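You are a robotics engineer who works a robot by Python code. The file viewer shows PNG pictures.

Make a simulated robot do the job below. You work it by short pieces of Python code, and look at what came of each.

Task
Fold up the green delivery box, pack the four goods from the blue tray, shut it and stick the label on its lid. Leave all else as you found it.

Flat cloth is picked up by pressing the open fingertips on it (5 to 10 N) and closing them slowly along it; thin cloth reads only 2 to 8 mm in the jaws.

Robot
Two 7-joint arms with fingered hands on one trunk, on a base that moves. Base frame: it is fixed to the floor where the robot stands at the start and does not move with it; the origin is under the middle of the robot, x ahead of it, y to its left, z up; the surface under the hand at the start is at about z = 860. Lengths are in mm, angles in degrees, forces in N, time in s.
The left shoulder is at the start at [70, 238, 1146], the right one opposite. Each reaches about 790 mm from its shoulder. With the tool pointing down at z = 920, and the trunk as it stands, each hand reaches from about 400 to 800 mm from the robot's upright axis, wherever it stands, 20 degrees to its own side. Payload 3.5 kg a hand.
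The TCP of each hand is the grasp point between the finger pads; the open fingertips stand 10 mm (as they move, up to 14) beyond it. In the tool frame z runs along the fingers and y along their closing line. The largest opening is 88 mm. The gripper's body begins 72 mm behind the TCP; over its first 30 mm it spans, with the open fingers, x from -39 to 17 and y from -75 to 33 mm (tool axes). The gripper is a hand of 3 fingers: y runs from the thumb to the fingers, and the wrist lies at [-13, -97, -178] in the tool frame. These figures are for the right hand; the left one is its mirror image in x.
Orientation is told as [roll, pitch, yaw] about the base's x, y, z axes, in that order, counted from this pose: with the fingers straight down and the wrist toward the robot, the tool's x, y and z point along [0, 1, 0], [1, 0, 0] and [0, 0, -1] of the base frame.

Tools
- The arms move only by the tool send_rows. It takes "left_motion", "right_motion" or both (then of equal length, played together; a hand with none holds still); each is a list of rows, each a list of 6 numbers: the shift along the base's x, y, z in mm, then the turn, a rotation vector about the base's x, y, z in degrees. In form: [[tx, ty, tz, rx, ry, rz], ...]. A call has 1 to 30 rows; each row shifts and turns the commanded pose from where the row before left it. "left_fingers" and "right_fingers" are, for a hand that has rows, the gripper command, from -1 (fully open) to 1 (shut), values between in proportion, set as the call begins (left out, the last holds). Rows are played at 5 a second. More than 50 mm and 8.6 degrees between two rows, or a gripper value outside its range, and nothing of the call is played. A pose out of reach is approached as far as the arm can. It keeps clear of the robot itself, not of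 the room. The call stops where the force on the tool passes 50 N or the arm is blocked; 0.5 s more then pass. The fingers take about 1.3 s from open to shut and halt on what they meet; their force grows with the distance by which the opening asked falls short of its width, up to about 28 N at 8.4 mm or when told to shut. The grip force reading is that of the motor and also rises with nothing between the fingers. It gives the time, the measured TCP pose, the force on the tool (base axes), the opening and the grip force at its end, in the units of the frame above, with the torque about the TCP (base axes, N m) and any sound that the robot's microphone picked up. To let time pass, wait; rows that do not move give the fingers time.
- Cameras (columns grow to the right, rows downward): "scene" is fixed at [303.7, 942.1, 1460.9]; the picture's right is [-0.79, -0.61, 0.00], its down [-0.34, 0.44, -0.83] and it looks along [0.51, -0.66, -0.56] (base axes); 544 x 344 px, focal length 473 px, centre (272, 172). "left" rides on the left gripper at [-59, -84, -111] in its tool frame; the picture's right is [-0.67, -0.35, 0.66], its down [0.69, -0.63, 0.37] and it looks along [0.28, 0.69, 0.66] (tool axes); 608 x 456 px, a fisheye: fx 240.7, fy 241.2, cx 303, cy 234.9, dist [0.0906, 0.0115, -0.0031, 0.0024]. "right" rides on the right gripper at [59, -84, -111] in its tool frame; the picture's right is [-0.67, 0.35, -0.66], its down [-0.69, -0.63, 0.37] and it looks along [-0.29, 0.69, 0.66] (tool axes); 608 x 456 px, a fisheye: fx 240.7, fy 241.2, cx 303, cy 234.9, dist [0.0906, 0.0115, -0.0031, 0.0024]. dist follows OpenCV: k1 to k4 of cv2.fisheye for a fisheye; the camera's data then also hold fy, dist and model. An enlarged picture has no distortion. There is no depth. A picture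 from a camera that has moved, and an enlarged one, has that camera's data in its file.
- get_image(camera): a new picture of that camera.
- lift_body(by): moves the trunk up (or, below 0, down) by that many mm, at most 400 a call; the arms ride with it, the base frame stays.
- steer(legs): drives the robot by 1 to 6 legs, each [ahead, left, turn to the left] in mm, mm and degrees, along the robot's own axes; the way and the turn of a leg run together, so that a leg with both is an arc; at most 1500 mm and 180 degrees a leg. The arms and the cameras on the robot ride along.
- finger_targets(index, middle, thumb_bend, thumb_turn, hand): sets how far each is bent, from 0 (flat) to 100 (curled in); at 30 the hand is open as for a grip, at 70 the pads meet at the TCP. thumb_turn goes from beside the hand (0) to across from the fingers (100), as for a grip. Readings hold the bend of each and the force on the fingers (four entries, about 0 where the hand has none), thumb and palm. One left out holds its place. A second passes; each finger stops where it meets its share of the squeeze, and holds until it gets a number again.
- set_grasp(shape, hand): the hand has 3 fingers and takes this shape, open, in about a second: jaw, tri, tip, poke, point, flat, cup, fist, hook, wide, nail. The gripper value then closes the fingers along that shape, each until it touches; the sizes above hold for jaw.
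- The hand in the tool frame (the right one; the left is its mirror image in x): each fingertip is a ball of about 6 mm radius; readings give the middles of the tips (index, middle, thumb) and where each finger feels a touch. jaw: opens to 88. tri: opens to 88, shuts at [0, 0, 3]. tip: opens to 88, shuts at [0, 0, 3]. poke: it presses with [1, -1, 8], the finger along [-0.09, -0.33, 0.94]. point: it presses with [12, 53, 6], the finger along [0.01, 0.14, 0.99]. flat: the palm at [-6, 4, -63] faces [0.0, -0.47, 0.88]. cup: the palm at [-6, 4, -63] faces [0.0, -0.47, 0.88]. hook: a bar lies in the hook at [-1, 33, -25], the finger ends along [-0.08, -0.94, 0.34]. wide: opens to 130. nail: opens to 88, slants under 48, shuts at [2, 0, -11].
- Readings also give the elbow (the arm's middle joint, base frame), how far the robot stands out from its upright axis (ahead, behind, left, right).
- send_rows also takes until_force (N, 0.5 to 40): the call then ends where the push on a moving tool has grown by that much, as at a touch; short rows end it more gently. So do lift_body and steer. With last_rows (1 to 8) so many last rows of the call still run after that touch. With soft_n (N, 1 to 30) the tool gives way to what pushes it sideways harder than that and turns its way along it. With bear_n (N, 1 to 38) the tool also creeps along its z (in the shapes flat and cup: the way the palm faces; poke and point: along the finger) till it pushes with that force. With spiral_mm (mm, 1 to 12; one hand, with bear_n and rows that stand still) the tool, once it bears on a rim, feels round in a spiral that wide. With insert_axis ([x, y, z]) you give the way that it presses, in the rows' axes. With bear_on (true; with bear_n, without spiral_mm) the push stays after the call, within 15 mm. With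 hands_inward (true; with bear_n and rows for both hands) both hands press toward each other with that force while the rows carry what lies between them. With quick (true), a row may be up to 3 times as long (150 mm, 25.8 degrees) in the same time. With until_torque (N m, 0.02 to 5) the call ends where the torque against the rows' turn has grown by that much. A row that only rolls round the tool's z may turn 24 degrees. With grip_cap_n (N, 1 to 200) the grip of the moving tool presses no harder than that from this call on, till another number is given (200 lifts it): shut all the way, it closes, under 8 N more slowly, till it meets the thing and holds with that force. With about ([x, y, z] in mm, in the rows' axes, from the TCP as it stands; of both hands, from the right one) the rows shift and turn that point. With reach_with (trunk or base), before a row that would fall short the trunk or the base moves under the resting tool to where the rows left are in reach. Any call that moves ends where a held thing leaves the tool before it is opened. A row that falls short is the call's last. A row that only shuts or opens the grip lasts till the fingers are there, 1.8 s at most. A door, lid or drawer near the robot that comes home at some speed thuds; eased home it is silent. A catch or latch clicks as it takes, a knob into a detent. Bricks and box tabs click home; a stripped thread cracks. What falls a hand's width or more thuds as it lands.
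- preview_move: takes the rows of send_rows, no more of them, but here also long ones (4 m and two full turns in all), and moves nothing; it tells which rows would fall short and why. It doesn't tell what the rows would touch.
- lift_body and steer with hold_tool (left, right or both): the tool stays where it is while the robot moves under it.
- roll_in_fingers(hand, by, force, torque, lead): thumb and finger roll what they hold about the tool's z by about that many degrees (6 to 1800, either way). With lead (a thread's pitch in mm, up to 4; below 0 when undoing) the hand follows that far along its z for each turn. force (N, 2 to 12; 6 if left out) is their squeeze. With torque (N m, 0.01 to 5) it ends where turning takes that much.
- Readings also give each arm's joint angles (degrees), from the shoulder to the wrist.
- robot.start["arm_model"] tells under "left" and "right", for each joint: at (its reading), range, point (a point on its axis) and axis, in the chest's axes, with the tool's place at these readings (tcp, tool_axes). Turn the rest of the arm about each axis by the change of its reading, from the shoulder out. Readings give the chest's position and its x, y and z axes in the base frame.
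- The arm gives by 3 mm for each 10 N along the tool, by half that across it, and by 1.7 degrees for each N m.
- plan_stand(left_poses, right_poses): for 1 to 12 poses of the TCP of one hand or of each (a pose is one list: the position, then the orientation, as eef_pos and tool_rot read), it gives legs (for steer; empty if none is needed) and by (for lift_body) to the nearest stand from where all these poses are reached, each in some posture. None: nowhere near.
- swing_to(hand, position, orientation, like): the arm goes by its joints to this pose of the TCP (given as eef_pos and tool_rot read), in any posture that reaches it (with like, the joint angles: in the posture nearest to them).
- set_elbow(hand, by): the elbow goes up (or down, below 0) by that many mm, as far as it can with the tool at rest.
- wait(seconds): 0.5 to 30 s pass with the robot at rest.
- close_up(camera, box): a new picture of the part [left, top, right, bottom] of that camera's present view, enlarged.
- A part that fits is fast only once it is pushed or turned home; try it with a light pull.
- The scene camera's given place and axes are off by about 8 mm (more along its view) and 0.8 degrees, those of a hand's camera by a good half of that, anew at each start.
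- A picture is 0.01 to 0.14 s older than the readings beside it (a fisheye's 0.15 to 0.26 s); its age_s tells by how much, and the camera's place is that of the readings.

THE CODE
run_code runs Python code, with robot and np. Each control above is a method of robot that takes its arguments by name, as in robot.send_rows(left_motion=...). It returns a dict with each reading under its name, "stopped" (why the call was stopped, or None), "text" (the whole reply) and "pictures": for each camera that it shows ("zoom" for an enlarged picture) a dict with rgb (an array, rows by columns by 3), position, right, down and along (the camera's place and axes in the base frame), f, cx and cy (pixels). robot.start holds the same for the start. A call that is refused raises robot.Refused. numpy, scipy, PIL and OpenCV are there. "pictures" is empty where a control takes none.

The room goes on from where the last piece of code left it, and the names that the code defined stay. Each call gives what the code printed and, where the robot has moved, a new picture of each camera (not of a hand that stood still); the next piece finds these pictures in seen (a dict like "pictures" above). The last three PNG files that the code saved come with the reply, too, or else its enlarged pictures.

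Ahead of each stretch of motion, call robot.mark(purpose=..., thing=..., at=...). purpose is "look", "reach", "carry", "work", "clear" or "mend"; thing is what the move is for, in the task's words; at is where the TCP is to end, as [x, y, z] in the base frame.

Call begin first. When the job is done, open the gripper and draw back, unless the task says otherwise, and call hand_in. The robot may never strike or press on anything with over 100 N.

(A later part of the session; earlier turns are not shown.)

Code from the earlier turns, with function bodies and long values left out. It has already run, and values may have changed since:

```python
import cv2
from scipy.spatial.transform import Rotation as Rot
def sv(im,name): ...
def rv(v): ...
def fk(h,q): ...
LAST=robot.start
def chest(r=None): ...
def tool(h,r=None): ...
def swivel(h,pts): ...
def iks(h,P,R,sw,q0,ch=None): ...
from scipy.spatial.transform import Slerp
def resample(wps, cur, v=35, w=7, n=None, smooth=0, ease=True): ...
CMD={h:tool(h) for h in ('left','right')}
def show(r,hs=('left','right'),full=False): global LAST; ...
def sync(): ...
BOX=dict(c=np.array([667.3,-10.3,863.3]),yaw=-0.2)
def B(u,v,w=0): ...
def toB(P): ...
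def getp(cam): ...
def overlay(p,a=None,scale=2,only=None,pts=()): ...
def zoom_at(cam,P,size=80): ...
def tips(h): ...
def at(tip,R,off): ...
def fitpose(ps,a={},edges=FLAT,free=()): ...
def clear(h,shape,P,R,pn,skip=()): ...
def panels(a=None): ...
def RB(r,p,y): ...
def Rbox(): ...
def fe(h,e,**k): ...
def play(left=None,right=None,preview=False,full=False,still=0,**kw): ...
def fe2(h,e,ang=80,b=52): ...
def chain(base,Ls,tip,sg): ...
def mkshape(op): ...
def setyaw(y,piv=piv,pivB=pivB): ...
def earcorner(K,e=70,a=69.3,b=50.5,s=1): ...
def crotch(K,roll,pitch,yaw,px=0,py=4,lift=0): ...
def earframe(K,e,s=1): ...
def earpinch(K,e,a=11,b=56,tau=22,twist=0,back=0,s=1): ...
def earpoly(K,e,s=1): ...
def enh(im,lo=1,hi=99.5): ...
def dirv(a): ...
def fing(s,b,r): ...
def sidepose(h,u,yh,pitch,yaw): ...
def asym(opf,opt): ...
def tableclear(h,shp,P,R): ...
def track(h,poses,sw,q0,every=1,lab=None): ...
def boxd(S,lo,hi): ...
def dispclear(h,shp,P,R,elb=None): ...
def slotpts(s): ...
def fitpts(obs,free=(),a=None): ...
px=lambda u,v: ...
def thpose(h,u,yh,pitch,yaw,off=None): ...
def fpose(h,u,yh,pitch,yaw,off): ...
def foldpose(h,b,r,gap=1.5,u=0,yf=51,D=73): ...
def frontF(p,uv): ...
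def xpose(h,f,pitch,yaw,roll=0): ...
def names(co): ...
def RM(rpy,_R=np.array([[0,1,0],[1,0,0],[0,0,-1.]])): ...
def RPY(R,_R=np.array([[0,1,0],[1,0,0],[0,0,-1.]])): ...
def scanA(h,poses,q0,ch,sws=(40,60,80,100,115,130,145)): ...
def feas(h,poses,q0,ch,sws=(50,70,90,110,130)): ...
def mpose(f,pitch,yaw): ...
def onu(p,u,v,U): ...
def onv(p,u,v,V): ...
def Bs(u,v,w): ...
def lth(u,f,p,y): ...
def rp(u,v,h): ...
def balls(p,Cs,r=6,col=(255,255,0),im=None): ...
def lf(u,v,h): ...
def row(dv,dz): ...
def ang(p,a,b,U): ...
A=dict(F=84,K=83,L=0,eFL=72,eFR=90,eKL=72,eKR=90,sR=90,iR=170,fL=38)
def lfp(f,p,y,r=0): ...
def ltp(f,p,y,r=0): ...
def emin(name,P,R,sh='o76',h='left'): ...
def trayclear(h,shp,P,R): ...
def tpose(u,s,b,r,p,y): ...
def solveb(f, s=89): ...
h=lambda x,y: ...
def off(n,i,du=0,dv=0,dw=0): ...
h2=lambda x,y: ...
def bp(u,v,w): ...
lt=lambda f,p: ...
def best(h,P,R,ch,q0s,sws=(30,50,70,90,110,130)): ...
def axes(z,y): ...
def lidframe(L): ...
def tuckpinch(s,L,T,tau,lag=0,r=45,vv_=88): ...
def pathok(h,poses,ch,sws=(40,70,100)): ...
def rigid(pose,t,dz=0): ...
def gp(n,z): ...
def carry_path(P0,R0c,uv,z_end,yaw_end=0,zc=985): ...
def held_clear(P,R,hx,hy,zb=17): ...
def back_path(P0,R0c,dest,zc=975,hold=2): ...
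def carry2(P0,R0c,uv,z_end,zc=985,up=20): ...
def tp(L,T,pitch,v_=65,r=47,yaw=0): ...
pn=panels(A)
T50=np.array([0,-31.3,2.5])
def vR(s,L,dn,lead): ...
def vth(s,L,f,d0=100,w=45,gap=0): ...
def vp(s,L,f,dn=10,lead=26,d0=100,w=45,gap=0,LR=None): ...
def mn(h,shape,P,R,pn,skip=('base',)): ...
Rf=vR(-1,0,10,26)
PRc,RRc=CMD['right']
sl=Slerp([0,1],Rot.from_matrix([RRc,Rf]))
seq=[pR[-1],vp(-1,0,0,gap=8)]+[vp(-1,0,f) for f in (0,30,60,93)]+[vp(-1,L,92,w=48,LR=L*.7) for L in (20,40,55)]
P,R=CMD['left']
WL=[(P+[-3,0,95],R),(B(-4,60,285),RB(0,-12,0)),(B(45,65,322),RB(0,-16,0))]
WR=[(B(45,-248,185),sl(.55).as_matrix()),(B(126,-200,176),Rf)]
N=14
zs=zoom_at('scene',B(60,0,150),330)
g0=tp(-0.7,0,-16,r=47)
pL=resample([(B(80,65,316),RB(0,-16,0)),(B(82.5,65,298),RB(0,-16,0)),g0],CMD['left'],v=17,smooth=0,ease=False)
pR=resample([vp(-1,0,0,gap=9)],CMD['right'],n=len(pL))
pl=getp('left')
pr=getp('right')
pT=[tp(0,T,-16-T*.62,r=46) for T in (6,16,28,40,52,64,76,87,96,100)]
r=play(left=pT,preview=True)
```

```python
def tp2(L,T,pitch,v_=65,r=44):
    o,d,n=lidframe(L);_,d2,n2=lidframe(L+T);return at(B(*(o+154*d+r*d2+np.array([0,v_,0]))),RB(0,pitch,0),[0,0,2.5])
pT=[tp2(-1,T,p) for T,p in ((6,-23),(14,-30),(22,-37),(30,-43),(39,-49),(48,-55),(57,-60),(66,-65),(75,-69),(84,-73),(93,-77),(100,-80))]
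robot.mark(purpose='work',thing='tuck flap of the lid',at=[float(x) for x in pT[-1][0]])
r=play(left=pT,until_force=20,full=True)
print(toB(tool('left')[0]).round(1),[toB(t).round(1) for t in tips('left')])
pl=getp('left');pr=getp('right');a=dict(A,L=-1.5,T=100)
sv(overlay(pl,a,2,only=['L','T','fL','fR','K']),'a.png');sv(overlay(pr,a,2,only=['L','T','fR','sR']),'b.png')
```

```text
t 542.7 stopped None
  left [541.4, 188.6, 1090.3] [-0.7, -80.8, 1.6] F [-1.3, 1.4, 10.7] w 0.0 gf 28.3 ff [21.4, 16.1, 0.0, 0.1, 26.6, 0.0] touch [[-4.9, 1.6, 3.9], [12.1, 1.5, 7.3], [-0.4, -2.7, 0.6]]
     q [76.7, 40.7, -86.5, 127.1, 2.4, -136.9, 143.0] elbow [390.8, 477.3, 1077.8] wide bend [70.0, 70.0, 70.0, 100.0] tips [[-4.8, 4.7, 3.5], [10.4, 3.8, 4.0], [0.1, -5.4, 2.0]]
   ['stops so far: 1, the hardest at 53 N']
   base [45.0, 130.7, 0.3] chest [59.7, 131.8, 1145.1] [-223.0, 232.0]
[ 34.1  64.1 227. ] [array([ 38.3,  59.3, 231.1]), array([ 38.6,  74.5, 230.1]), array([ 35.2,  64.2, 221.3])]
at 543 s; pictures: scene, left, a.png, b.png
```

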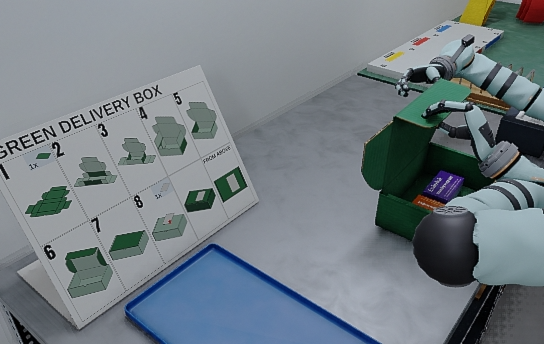

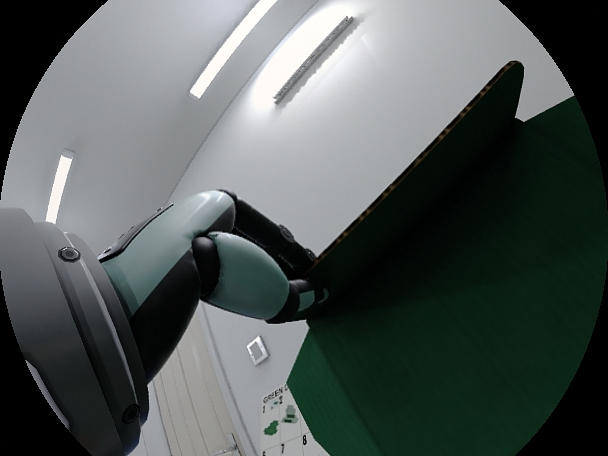

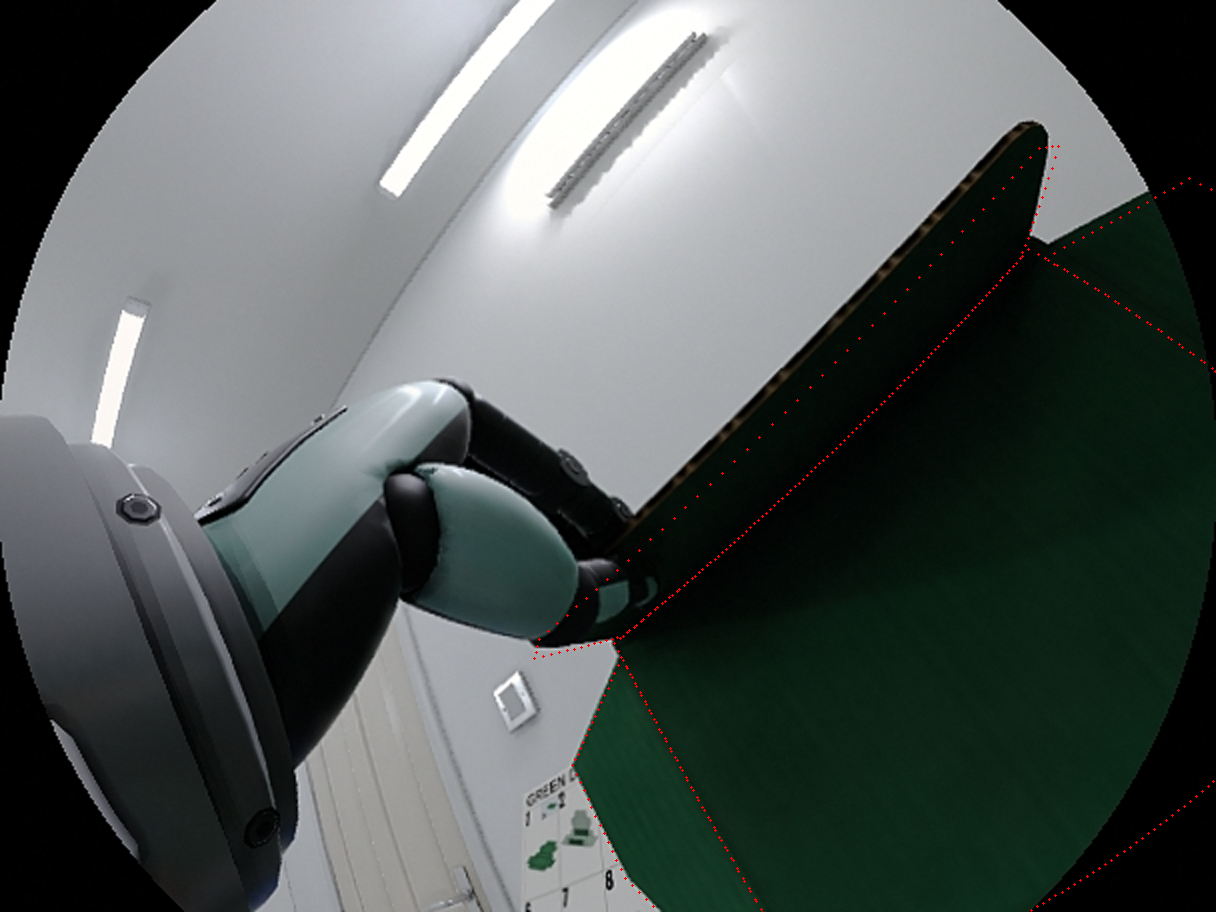

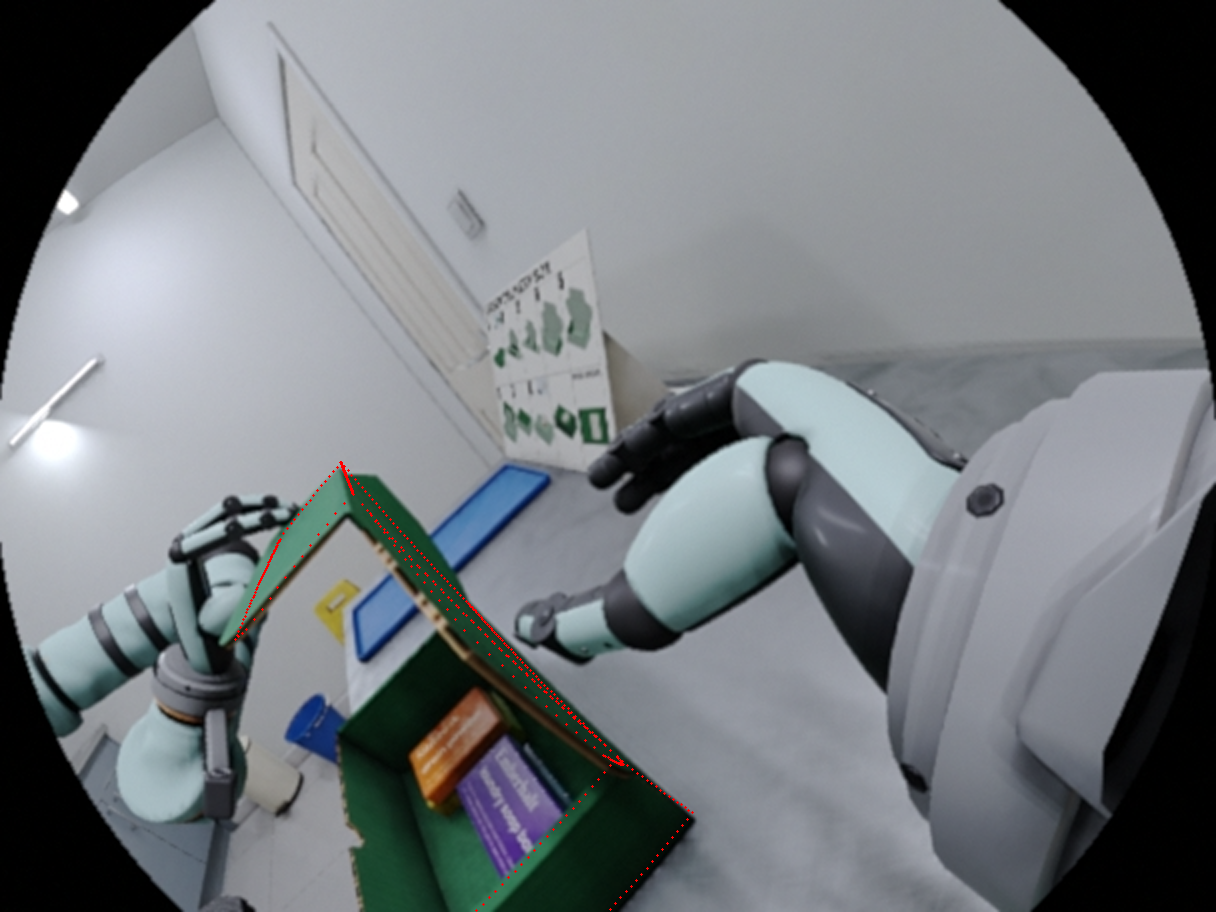

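```python
A.update(T=95,L=-0.8)
print(toB(CMD['right'][0]).round(1),toB(tool('right')[0]).round(1))
pR=[vp(-1,-1,f) for f in (0,10,21,32,43,54,65,76,85,92)]
robot.mark(purpose='work',thing='right side flap of the lid',at=[float(x) for x in pR[-1][0]])
r=play(right=pR,until_force=10,full=True);show(r,('left',))
print(toB(tool('right')[0]).round(1),[toB(t).round(1) for t in tips('right')])
pl=getp('left');pr=getp('right');a=dict(A,fR=92)
sv(overlay(pl,a,2,only=['L','T','fL','fR','K']),'a.png');sv(overlay(pr,a,2,only=['L','T','fR','sR']),'b.png');zs=zoom_at('scene',B(60,0,150),250);sv(overlay(zs,a,2,only=['L','T','fL','fR','sL']),'c.png')
```

```text
[ 126.3 -146.   175.4] [ 125.9 -145.4  175.9]
t 544.8 stopped stopped in row 5 (right hand): the arm was blocked (forearm on something outside); the commanded pose is now the measured one
  right [603.5, -18.0, 1040.4] [80.5, 0.9, 26.9] F [1.1, -0.5, -0.1] w 51.9 gf 0.1 ff [0.0, 0.1, 0.1, 0.1, 1.5, 0.1] touch [None, None, [2.7, -38.0, 10.0]]
     q [47.2, 31.4, 1.4, 74.4, -102.8, 95.4, 172.6] elbow [325.0, -230.4, 967.7] wide bend [48.0, 47.0, 45.0, 100.0] tips [[5.1, 30.6, 3.1], [-9.0, 30.4, 3.9], [0.2, -34.4, 2.8]]
   ['the right forearm leant on something, up to 29 N', 'stops so far: 2, the hardest at 53 N']
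   base [45.0, 130.8, 0.3] chest [59.3, 133.4, 1145.4] [-223.0, 231.0]
t 544.8 stopped stopped in row 5 (right hand): the arm was blocked (forearm on something outside); the commanded pose is now the measured one
  left [538.3, 189.8, 1090.8] [-2.7, -81.3, 3.1] F [-1.6, -1.7, 6.0] w 0.0 gf 28.1 ff [21.8, 10.7, 0.0, 0.0, 26.5, 0.0] touch [[-4.8, 1.0, 4.2], [9.3, 1.2, 3.8], [0.5, -3.3, 0.8]]
   ['the right forearm leant on something, up to 29 N', 'stops so far: 2, the hardest at 53 N']
[  93.3 -143.3  177.1] [array([ 119.1, -126.3,  181.1]), array([ 119.4, -127.9,  167.1]), array([  61.2, -155.9,  177.4])]
at 545 s; pictures: scene, right, a.png, b.png, c.png
```

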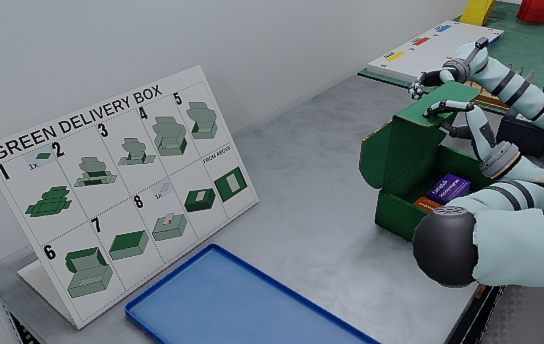

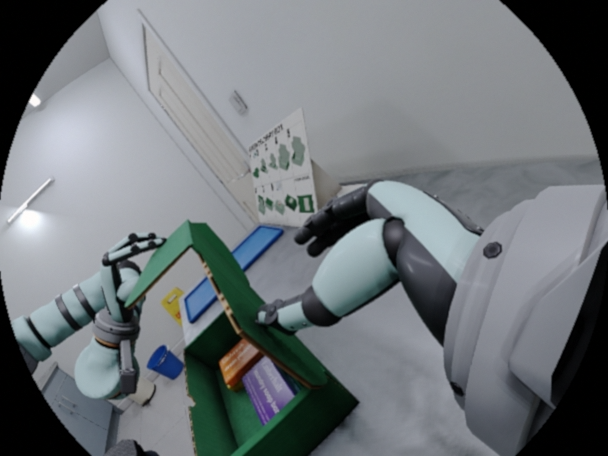

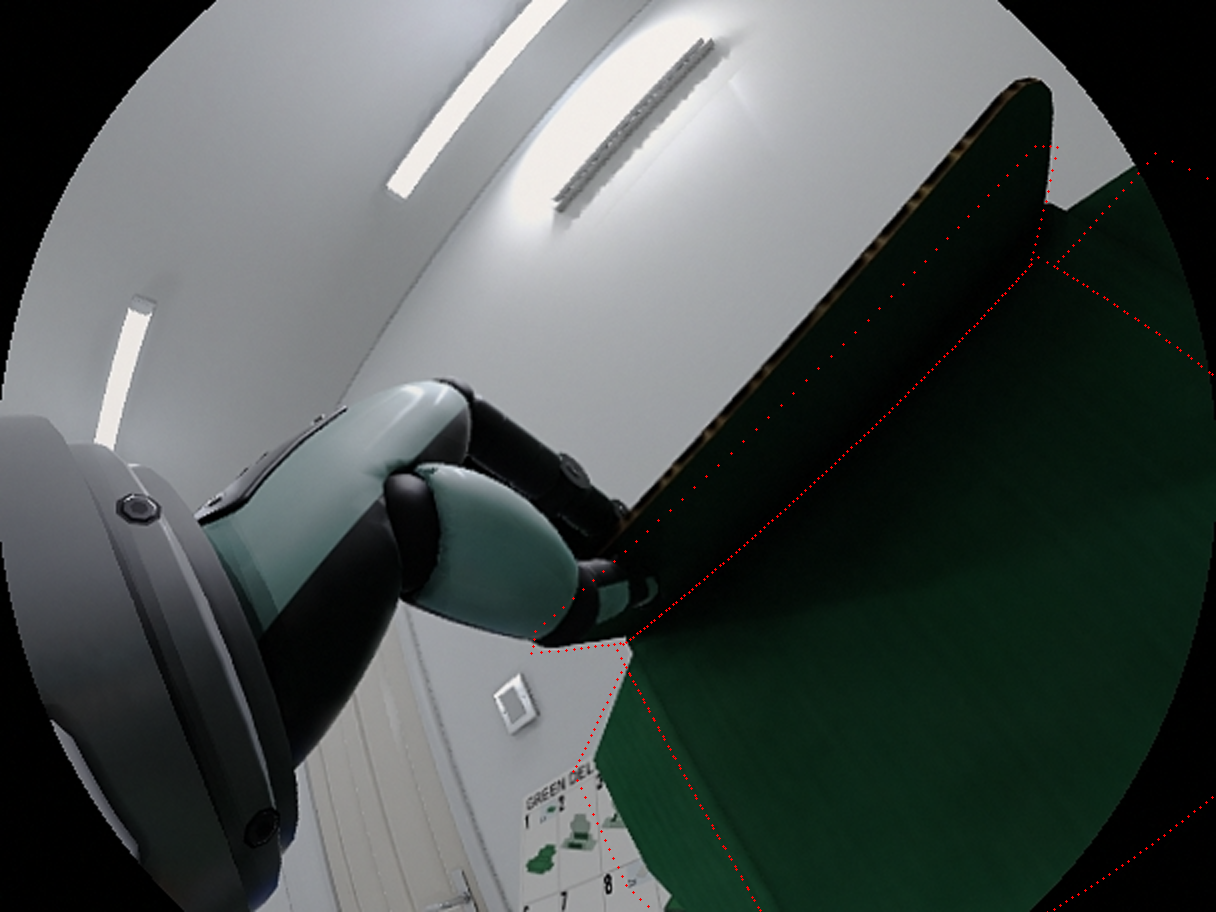

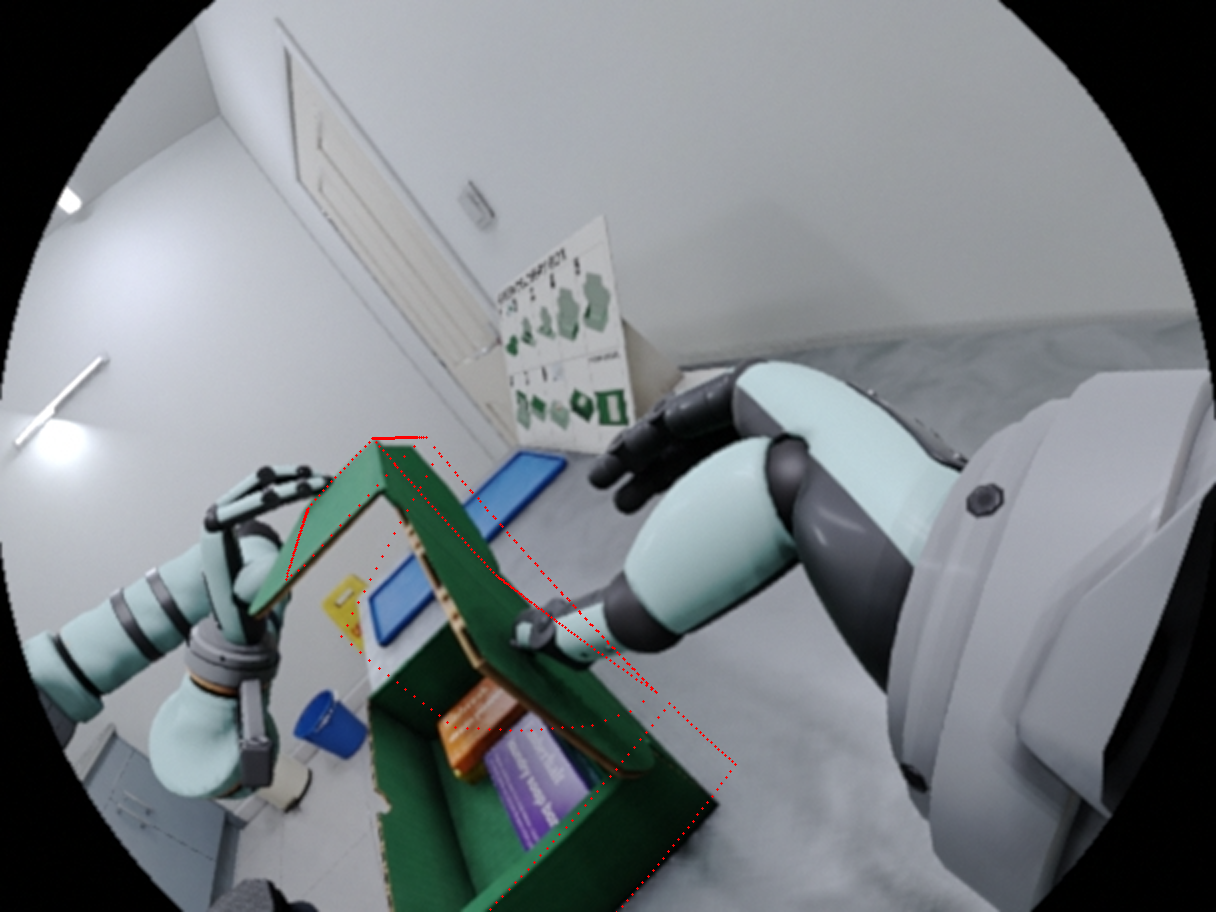

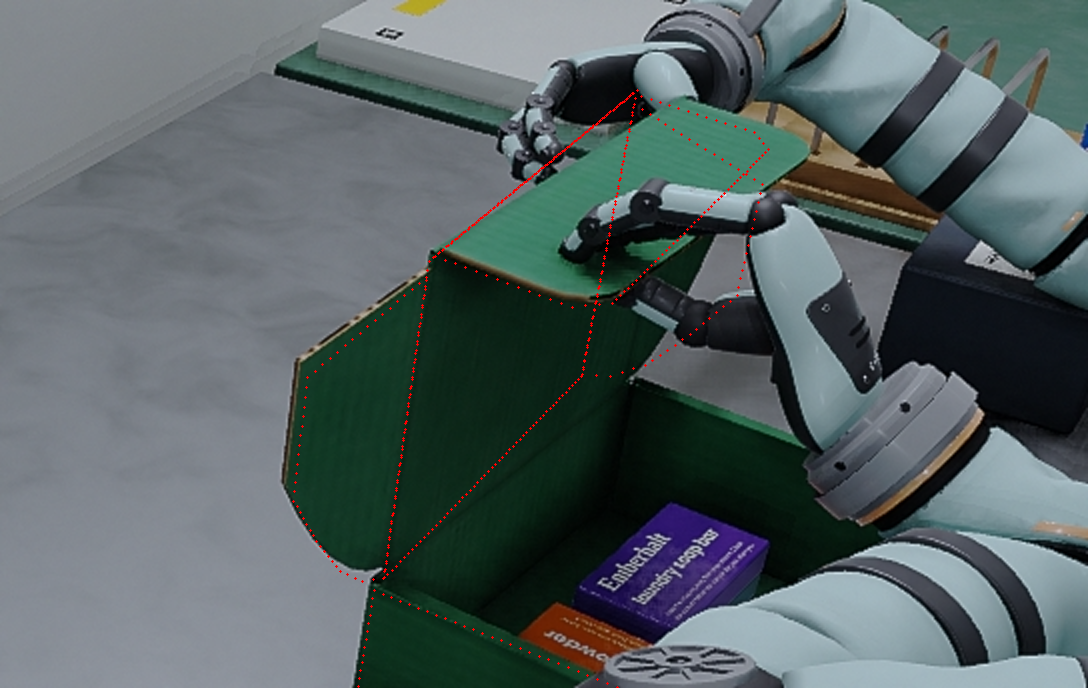

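```python
robot.mark(purpose='mend',thing='right forearm off the label dispenser',at=[float(x) for x in tool('right')[0]])
r=show(robot.set_elbow(hand='right',by=140),full=True)
zd=zoom_at('scene',(430,-285,930),70);sv(cv2.resize(zd['rgb'],None,fx=2,fy=2,interpolation=cv2.INTER_CUBIC),'a.png')
box_=[np.array(p,float) for p in ((499,-226,930),(499,-343,930),(391,-226,930),(391,-343,930),(499,-226,860),(391,-226,860),(470,-247,931),(470,-326,931),(358,-247,931))]
sv(overlay(zd,None,2,pts=box_),'b.png')
```

```text
t 545.6 stopped None
  left [538.4, 189.8, 1090.9] [-3.0, -81.2, 3.3] F [-1.5, -1.0, 7.0] w 0.0 gf 27.4 ff [21.9, 10.8, 0.0, 0.0, 26.3, 0.0] touch [[-5.4, 0.6, 3.7], [10.2, 0.6, 4.5], [0.2, -2.6, 0.4]]
     q [76.7, 40.8, -86.5, 127.5, 1.8, -136.8, 143.1] elbow [388.6, 478.5, 1080.8] wide bend [70.0, 71.0, 70.0, 100.0] tips [[-5.0, 3.2, 3.6], [8.7, 3.9, 2.5], [0.1, -5.4, 2.0]]
  right [603.5, -18.0, 1040.7] [80.5, 0.8, 26.9] F [0.2, 0.1, 0.1] w 50.9 gf 0.0 ff [0.0, 0.0, 0.0, 0.0, 0.4, 0.0] touch [None, None, [3.3, -37.0, 10.3]]
     q [47.1, 31.5, 1.4, 74.5, -102.8, 95.4, 172.6] elbow [325.0, -230.4, 967.7] wide bend [48.0, 47.0, 46.0, 99.0] tips [[5.1, 30.6, 3.1], [-9.0, 30.4, 3.9], [-0.3, -32.9, 2.5]]
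   ['right hand out of reach, approached as far as the arm can: row 1', 'the right forearm leant on something, up to 8 N', 'stops so far: 2, the hardest at 53 N']
   base [45.1, 130.7, 0.3] chest [59.7, 133.5, 1145.6] [-223.0, 231.0]
at 546 s; pictures: scene, a.png, b.png
```

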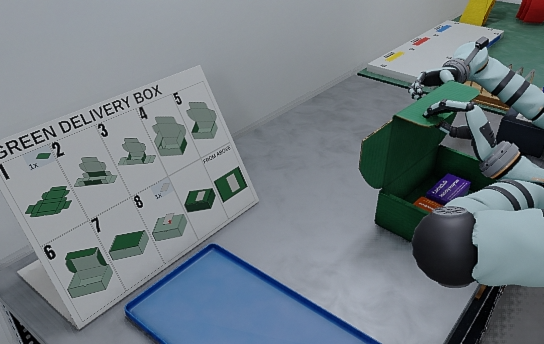

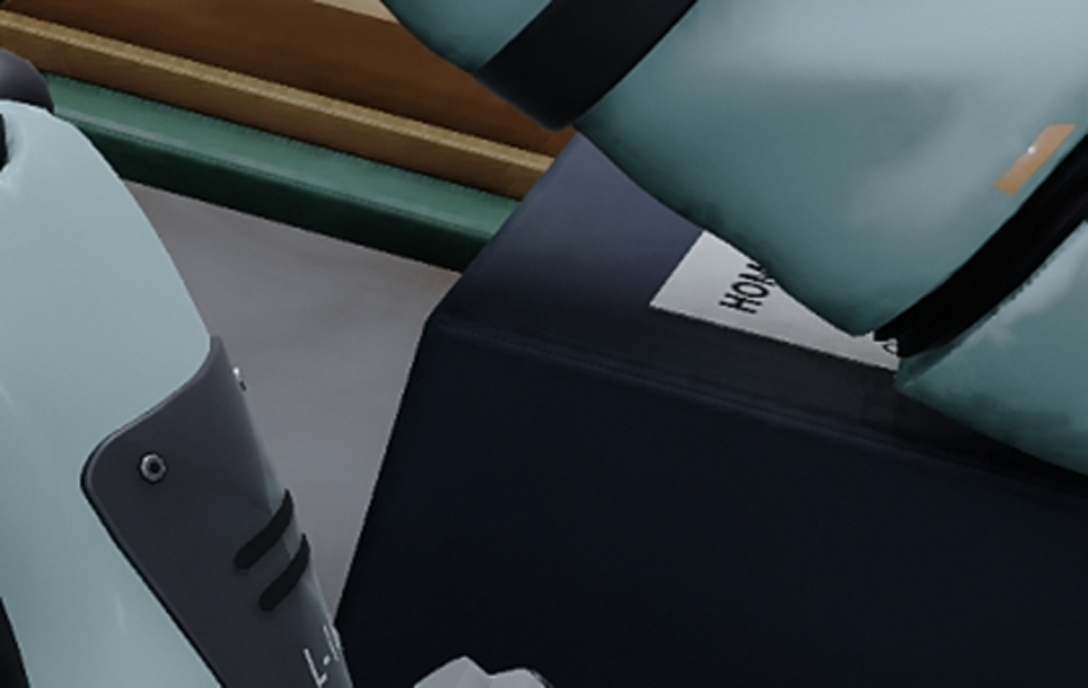

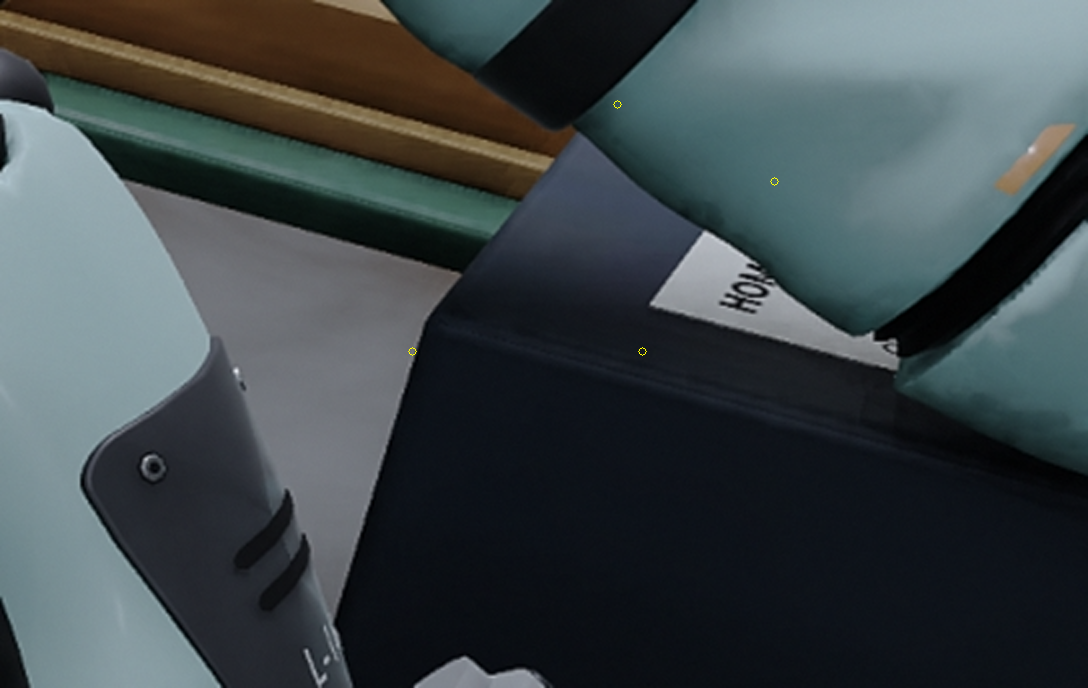

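```python
sync();ch=chest();q0=np.array(LAST['right_joint angles']);c_,C_=ch
print('swivel now',swivel('right',fk('right',q0)[2]@C_.T+c_).round(1))
th=tips('right')[2]
for LR,dn in ((0,10),(15,10),(30,10),(15,0),(0,-10)):
    P,R=at(th,vR(-1,LR,dn,26),T50);q=q0.copy();o=[]
    for sw in (20,35,50,65,80,95,110):
        q,e,pts=iks('right',P,R,sw,q,ch);o.append((sw,int(q[6]),int(q[5]),int(pts[3][2]),round(e)))
    print(LR,dn,o)
```

```text
swivel now 27.5
0 10 [(20, 169, 101, 959, 0), (35, 171, 89, 978, 0), (50, 170, 79, 1004, 0), (65, 166, 71, 1037, 0), (80, 159, 65, 1075, 0), (95, 148, 62, 1116, 0), (110, 136, 63, 1157, 0)]
15 10 [(20, 157, 97, 957, 0), (35, 159, 85, 976, 0), (50, 157, 75, 1003, 0), (65, 152, 67, 1037, 0), (80, 144, 62, 1077, 0), (95, 132, 60, 1119, 0), (110, 119, 62, 1161, 0)]
30 10 [(20, 145, 94, 954, 0), (35, 146, 82, 973, 0), (50, 144, 72, 1001, 0), (65, 138, 64, 1037, 0), (80, 128, 59, 1077, 0), (95, 115, 58, 1121, 0), (110, 102, 61, 1164, 0)]
15 0 [(20, 157, 96, 954, 0), (35, 157, 86, 971, 0), (50, 154, 78, 996, 0), (65, 148, 71, 1027, 0), (80, 139, 68, 1063, 0), (95, 128, 68, 1102, 0), (110, 117, 71, 1140, 0)]
0 -10 [(20, 171, 101, 935, 0), (35, 171, 99, 937, 1), (50, 168, 77, 981, 0), (65, 161, 71, 1011, 0), (80, 152, 69, 1045, 0), (95, 141, 70, 1082, 0), (110, 130, 74, 1119, 0)]
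at 546 s; pictures: none, as the robot has not moved
```

```python
th=tips('right')[2]
pR=resample([at(th+[2,0,8],vR(-1,20,10,26),[0,-32.5,2.5])],CMD['right'],v=6,w=7.5,ease=False)
robot.mark(purpose='mend',thing='right forearm off the label dispenser',at=[float(x) for x in pR[-1][0]])
r=play(right=pR,full=True)
r=show(robot.set_elbow(hand='right',by=140),full=True)
zd=zoom_at('scene',(430,-285,930),90);sv(overlay(zd,None,2,pts=box_),'b.png')
```

```text
t 547.5 stopped None
  right [603.3, -19.1, 1058.5] [70.8, -17.8, 28.0] F [1.0, -0.1, -0.3] w 49.9 gf 0.0 ff [0.1, 0.1, 0.0, 0.1, 0.1, 0.0] touch None
     q [46.9, 31.0, 3.6, 77.7, -100.1, 91.3, 156.8] elbow [321.7, -227.1, 968.3] wide bend [48.0, 47.0, 47.0, 100.0] tips [[5.1, 30.6, 3.1], [-9.0, 30.4, 3.9], [0.6, -31.8, 2.5]]
   ['the right forearm leant on something, up to 8 N', 'stops so far: 2, the hardest at 53 N']
   base [45.0, 130.7, 0.3] chest [60.0, 132.2, 1145.4] [-223.0, 231.0]
t 548.9 stopped None
  left [538.7, 189.7, 1090.9] [-2.3, -81.3, 2.8] F [-0.6, 2.3, 6.4] w 0.0 gf 28.3 ff [20.9, 10.1, 0.0, 0.1, 24.8, 0.0] touch [[-4.7, -1.0, 3.2], [10.1, -0.2, 4.2], [-0.3, -3.0, 1.3]]
     q [76.7, 40.9, -86.6, 127.4, 1.8, -136.8, 143.2] elbow [388.6, 478.5, 1080.8] wide bend [71.0, 71.0, 70.0, 100.0] tips [[-4.9, 3.3, 3.2], [9.2, 2.5, 2.7], [0.1, -7.5, 2.5]]
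  right [603.5, -19.3, 1058.5] [70.8, -17.9, 28.0] F [0.9, 0.7, -0.5] w 49.9 gf 0.1 ff [0.0, 0.0, 0.0, 0.1, 0.0, 0.0] touch None
     q [63.6, 63.9, -54.7, 78.6, -26.1, 58.9, 136.3] elbow [322.2, -322.0, 1098.1] wide bend [48.0, 47.0, 47.0, 100.0] tips [[5.1, 30.6, 3.1], [-9.0, 30.4, 3.9], [0.6, -31.8, 2.5]]
   ['the right forearm leant on something, up to 15 N', 'stops so far: 2, the hardest at 53 N']
   base [45.0, 130.7, 0.3] chest [59.9, 132.2, 1145.3] [-223.0, 231.0]
at 549 s; pictures: scene, right, b.png
```

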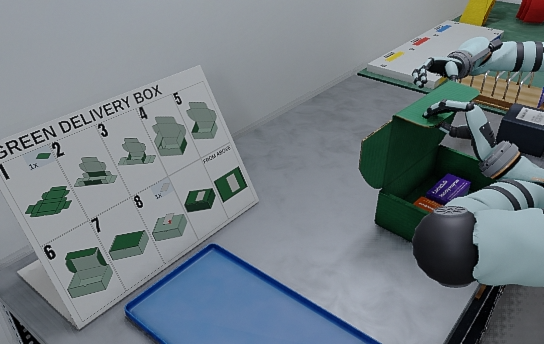

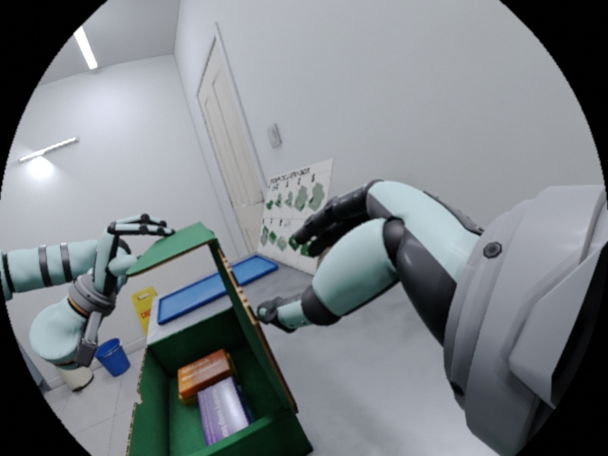

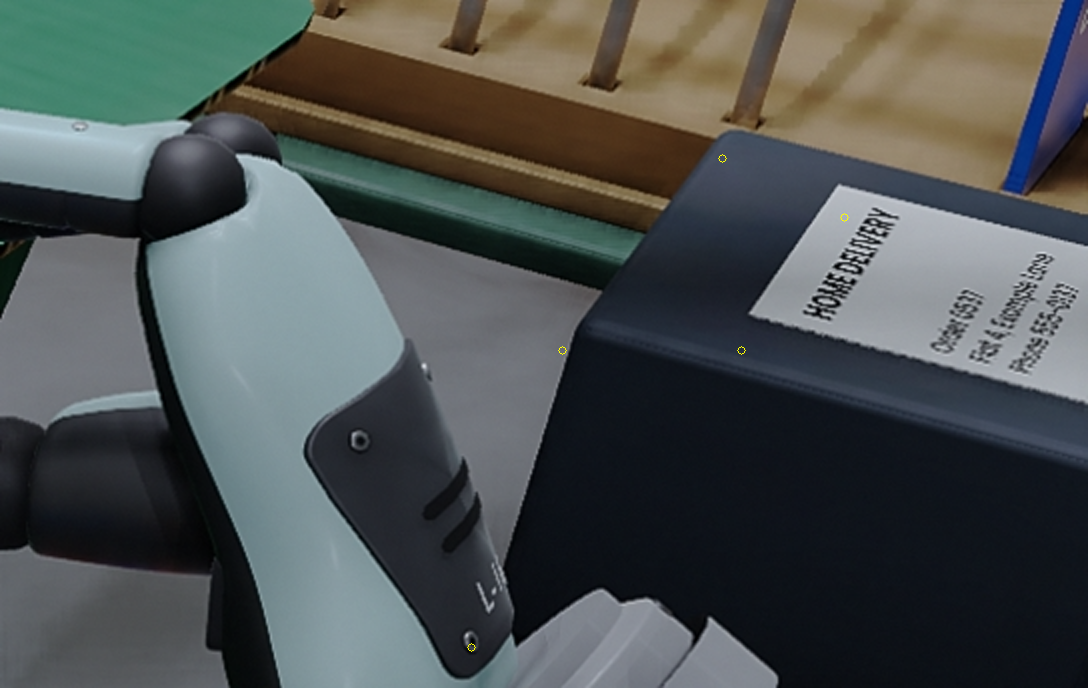

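```python
ps=getp('scene');s0=robot.start['pictures']['scene']['rgb']
cr=lambda im: cv2.resize(np.ascontiguousarray(im[90:170,480:544]),None,fx=8,fy=8,interpolation=cv2.INTER_CUBIC)
sv(np.hstack([cr(s0),cr(ps['rgb'])]),'a.png')
pr=getp('right');pl=getp('left');zs=zoom_at('scene',B(30,0,110),250)
def rotbox(a,piv):
    Rz=rv([0,0,a]);BOX['c']=piv+Rz@(BOX['c']-piv);BOX['yaw']+=a
x=fitpose([zs,pr],dict(A,fR=8),[('fL',[1,2,3,4,5]),('sL',[0,1]),('sR',[0,1]),('T',[0,1,2,3,4,5]),('fR',[1,2,3,4,5])],('L','T','fL','fR'))
a=dict(A,L=x[3],T=x[4],fL=x[5],fR=x[6])
sv(overlay(zs,a,2,only=['L','T','fL','fR','sL','sR']),'b.png');sv(overlay(pr,a,2,only=['L','T','fR','sR','F']),'c.png')
```

```text
pose [476.95, 121.04, -4.84, -9.86, 101.97, -22.44, -86.06] inliers 90 of 306
at 549 s; pictures: a.png, b.png, c.png
```

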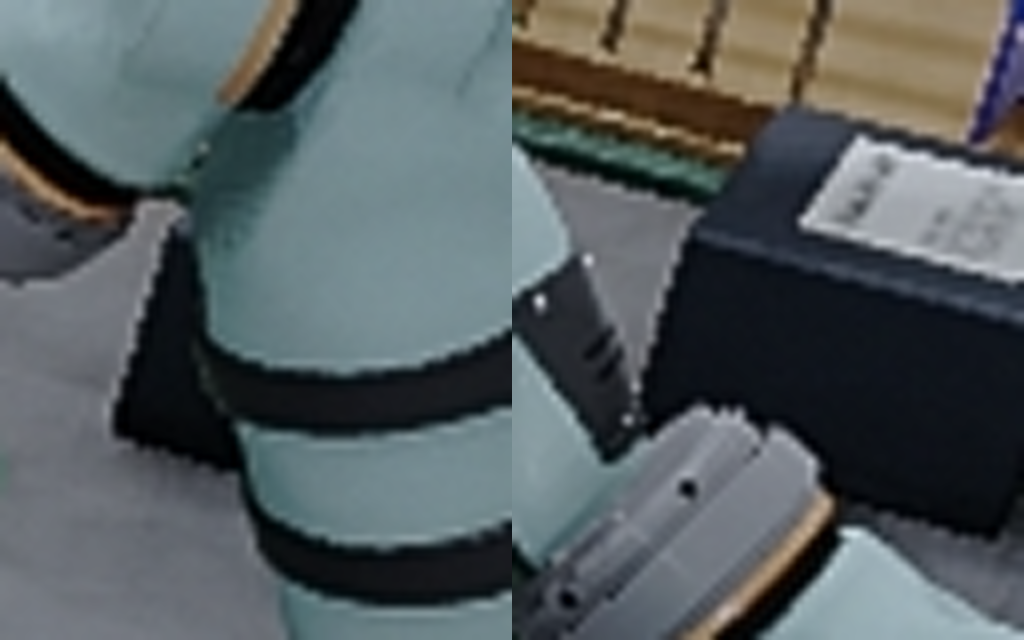

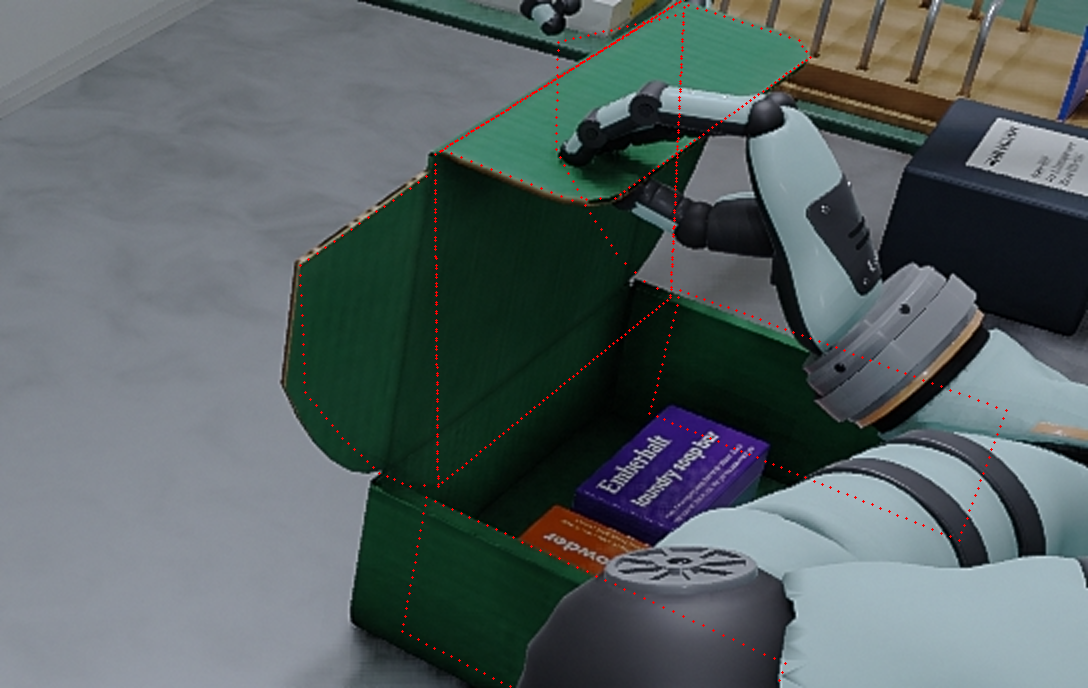

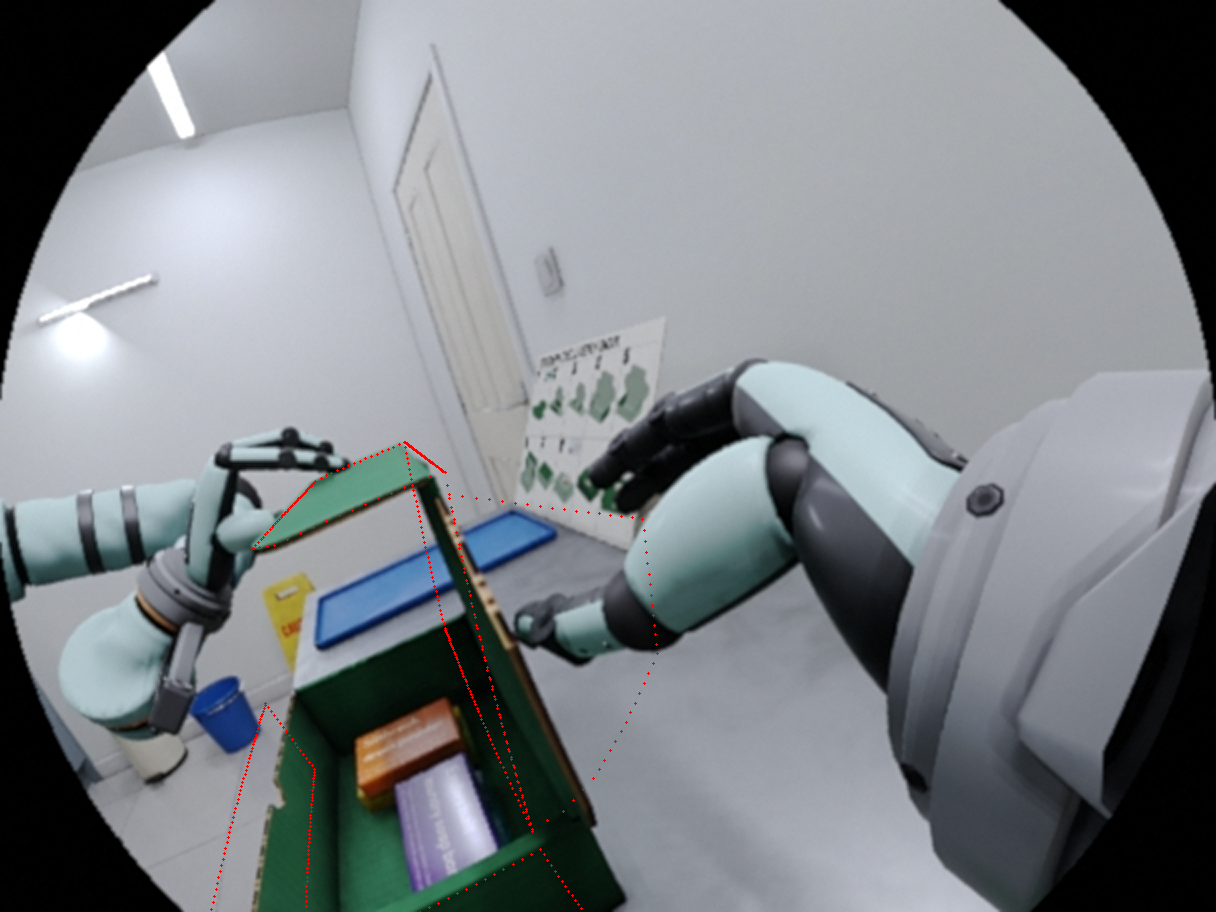

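```python
BOX['c'][:2]=[502,126];BOX['yaw']=-4
pp=lambda n,i:(lambda a:panels(a)[n][i])
obs=[(zs,bp(80,124.3,-2.5),h2(351,620)),(zs,bp(80,124.3,76),h2(370,485)),(zs,pp('L',2),h2(433,155)),(zs,pp('fL',5),h2(297,262)),(zs,pp('fL',4),h2(283,385)),(zs,bp(80,-118,77),h2(634,280)),
(pr,bp(80,-124.3,-2.5),h2(625,898)),(pr,bp(-82,122,75),h2(293,692)),(pr,pp('L',2),h2(405,444)),(pr,pp('L',3),h2(431,479)),(pr,pp('fR',5),h2(513,640))]
a=fitpts(obs,('L','fL','fR'),dict(A,fR=8));A.update(a)
sv(overlay(zs,a,2,only=['L','T','fL','fR','sL','sR']),'b.png');sv(overlay(pr,a,2,only=['L','T','fR','sR','F']),'c.png')
print([toB(t).round(1) for t in tips('right')],[toB(t).round(1) for t in tips('left')])
```

```text
pose [498.66, 125.46, -5.33, -0.96, -15.82, 0.23] res [-0.6, 0.4, 1.4, -1.6, -0.7, -0.3, -0.0, -0.2, 0.5, -0.5, -0.1, 0.1, 1.4, 1.9, -1.0, -1.6, -2.1, -2.5, -0.6, -5.8, -0.5, -4.7]
[array([ 138.7, -115.2,  208.2]), array([ 144.1, -116.2,  195.2]), array([  91.2, -148.8,  185.2])] [array([ 38. ,  63.2, 230.4]), array([ 36. ,  77.2, 229.6]), array([ 35.2,  67.9, 219.8])]
at 549 s; pictures: b.png, c.png
```

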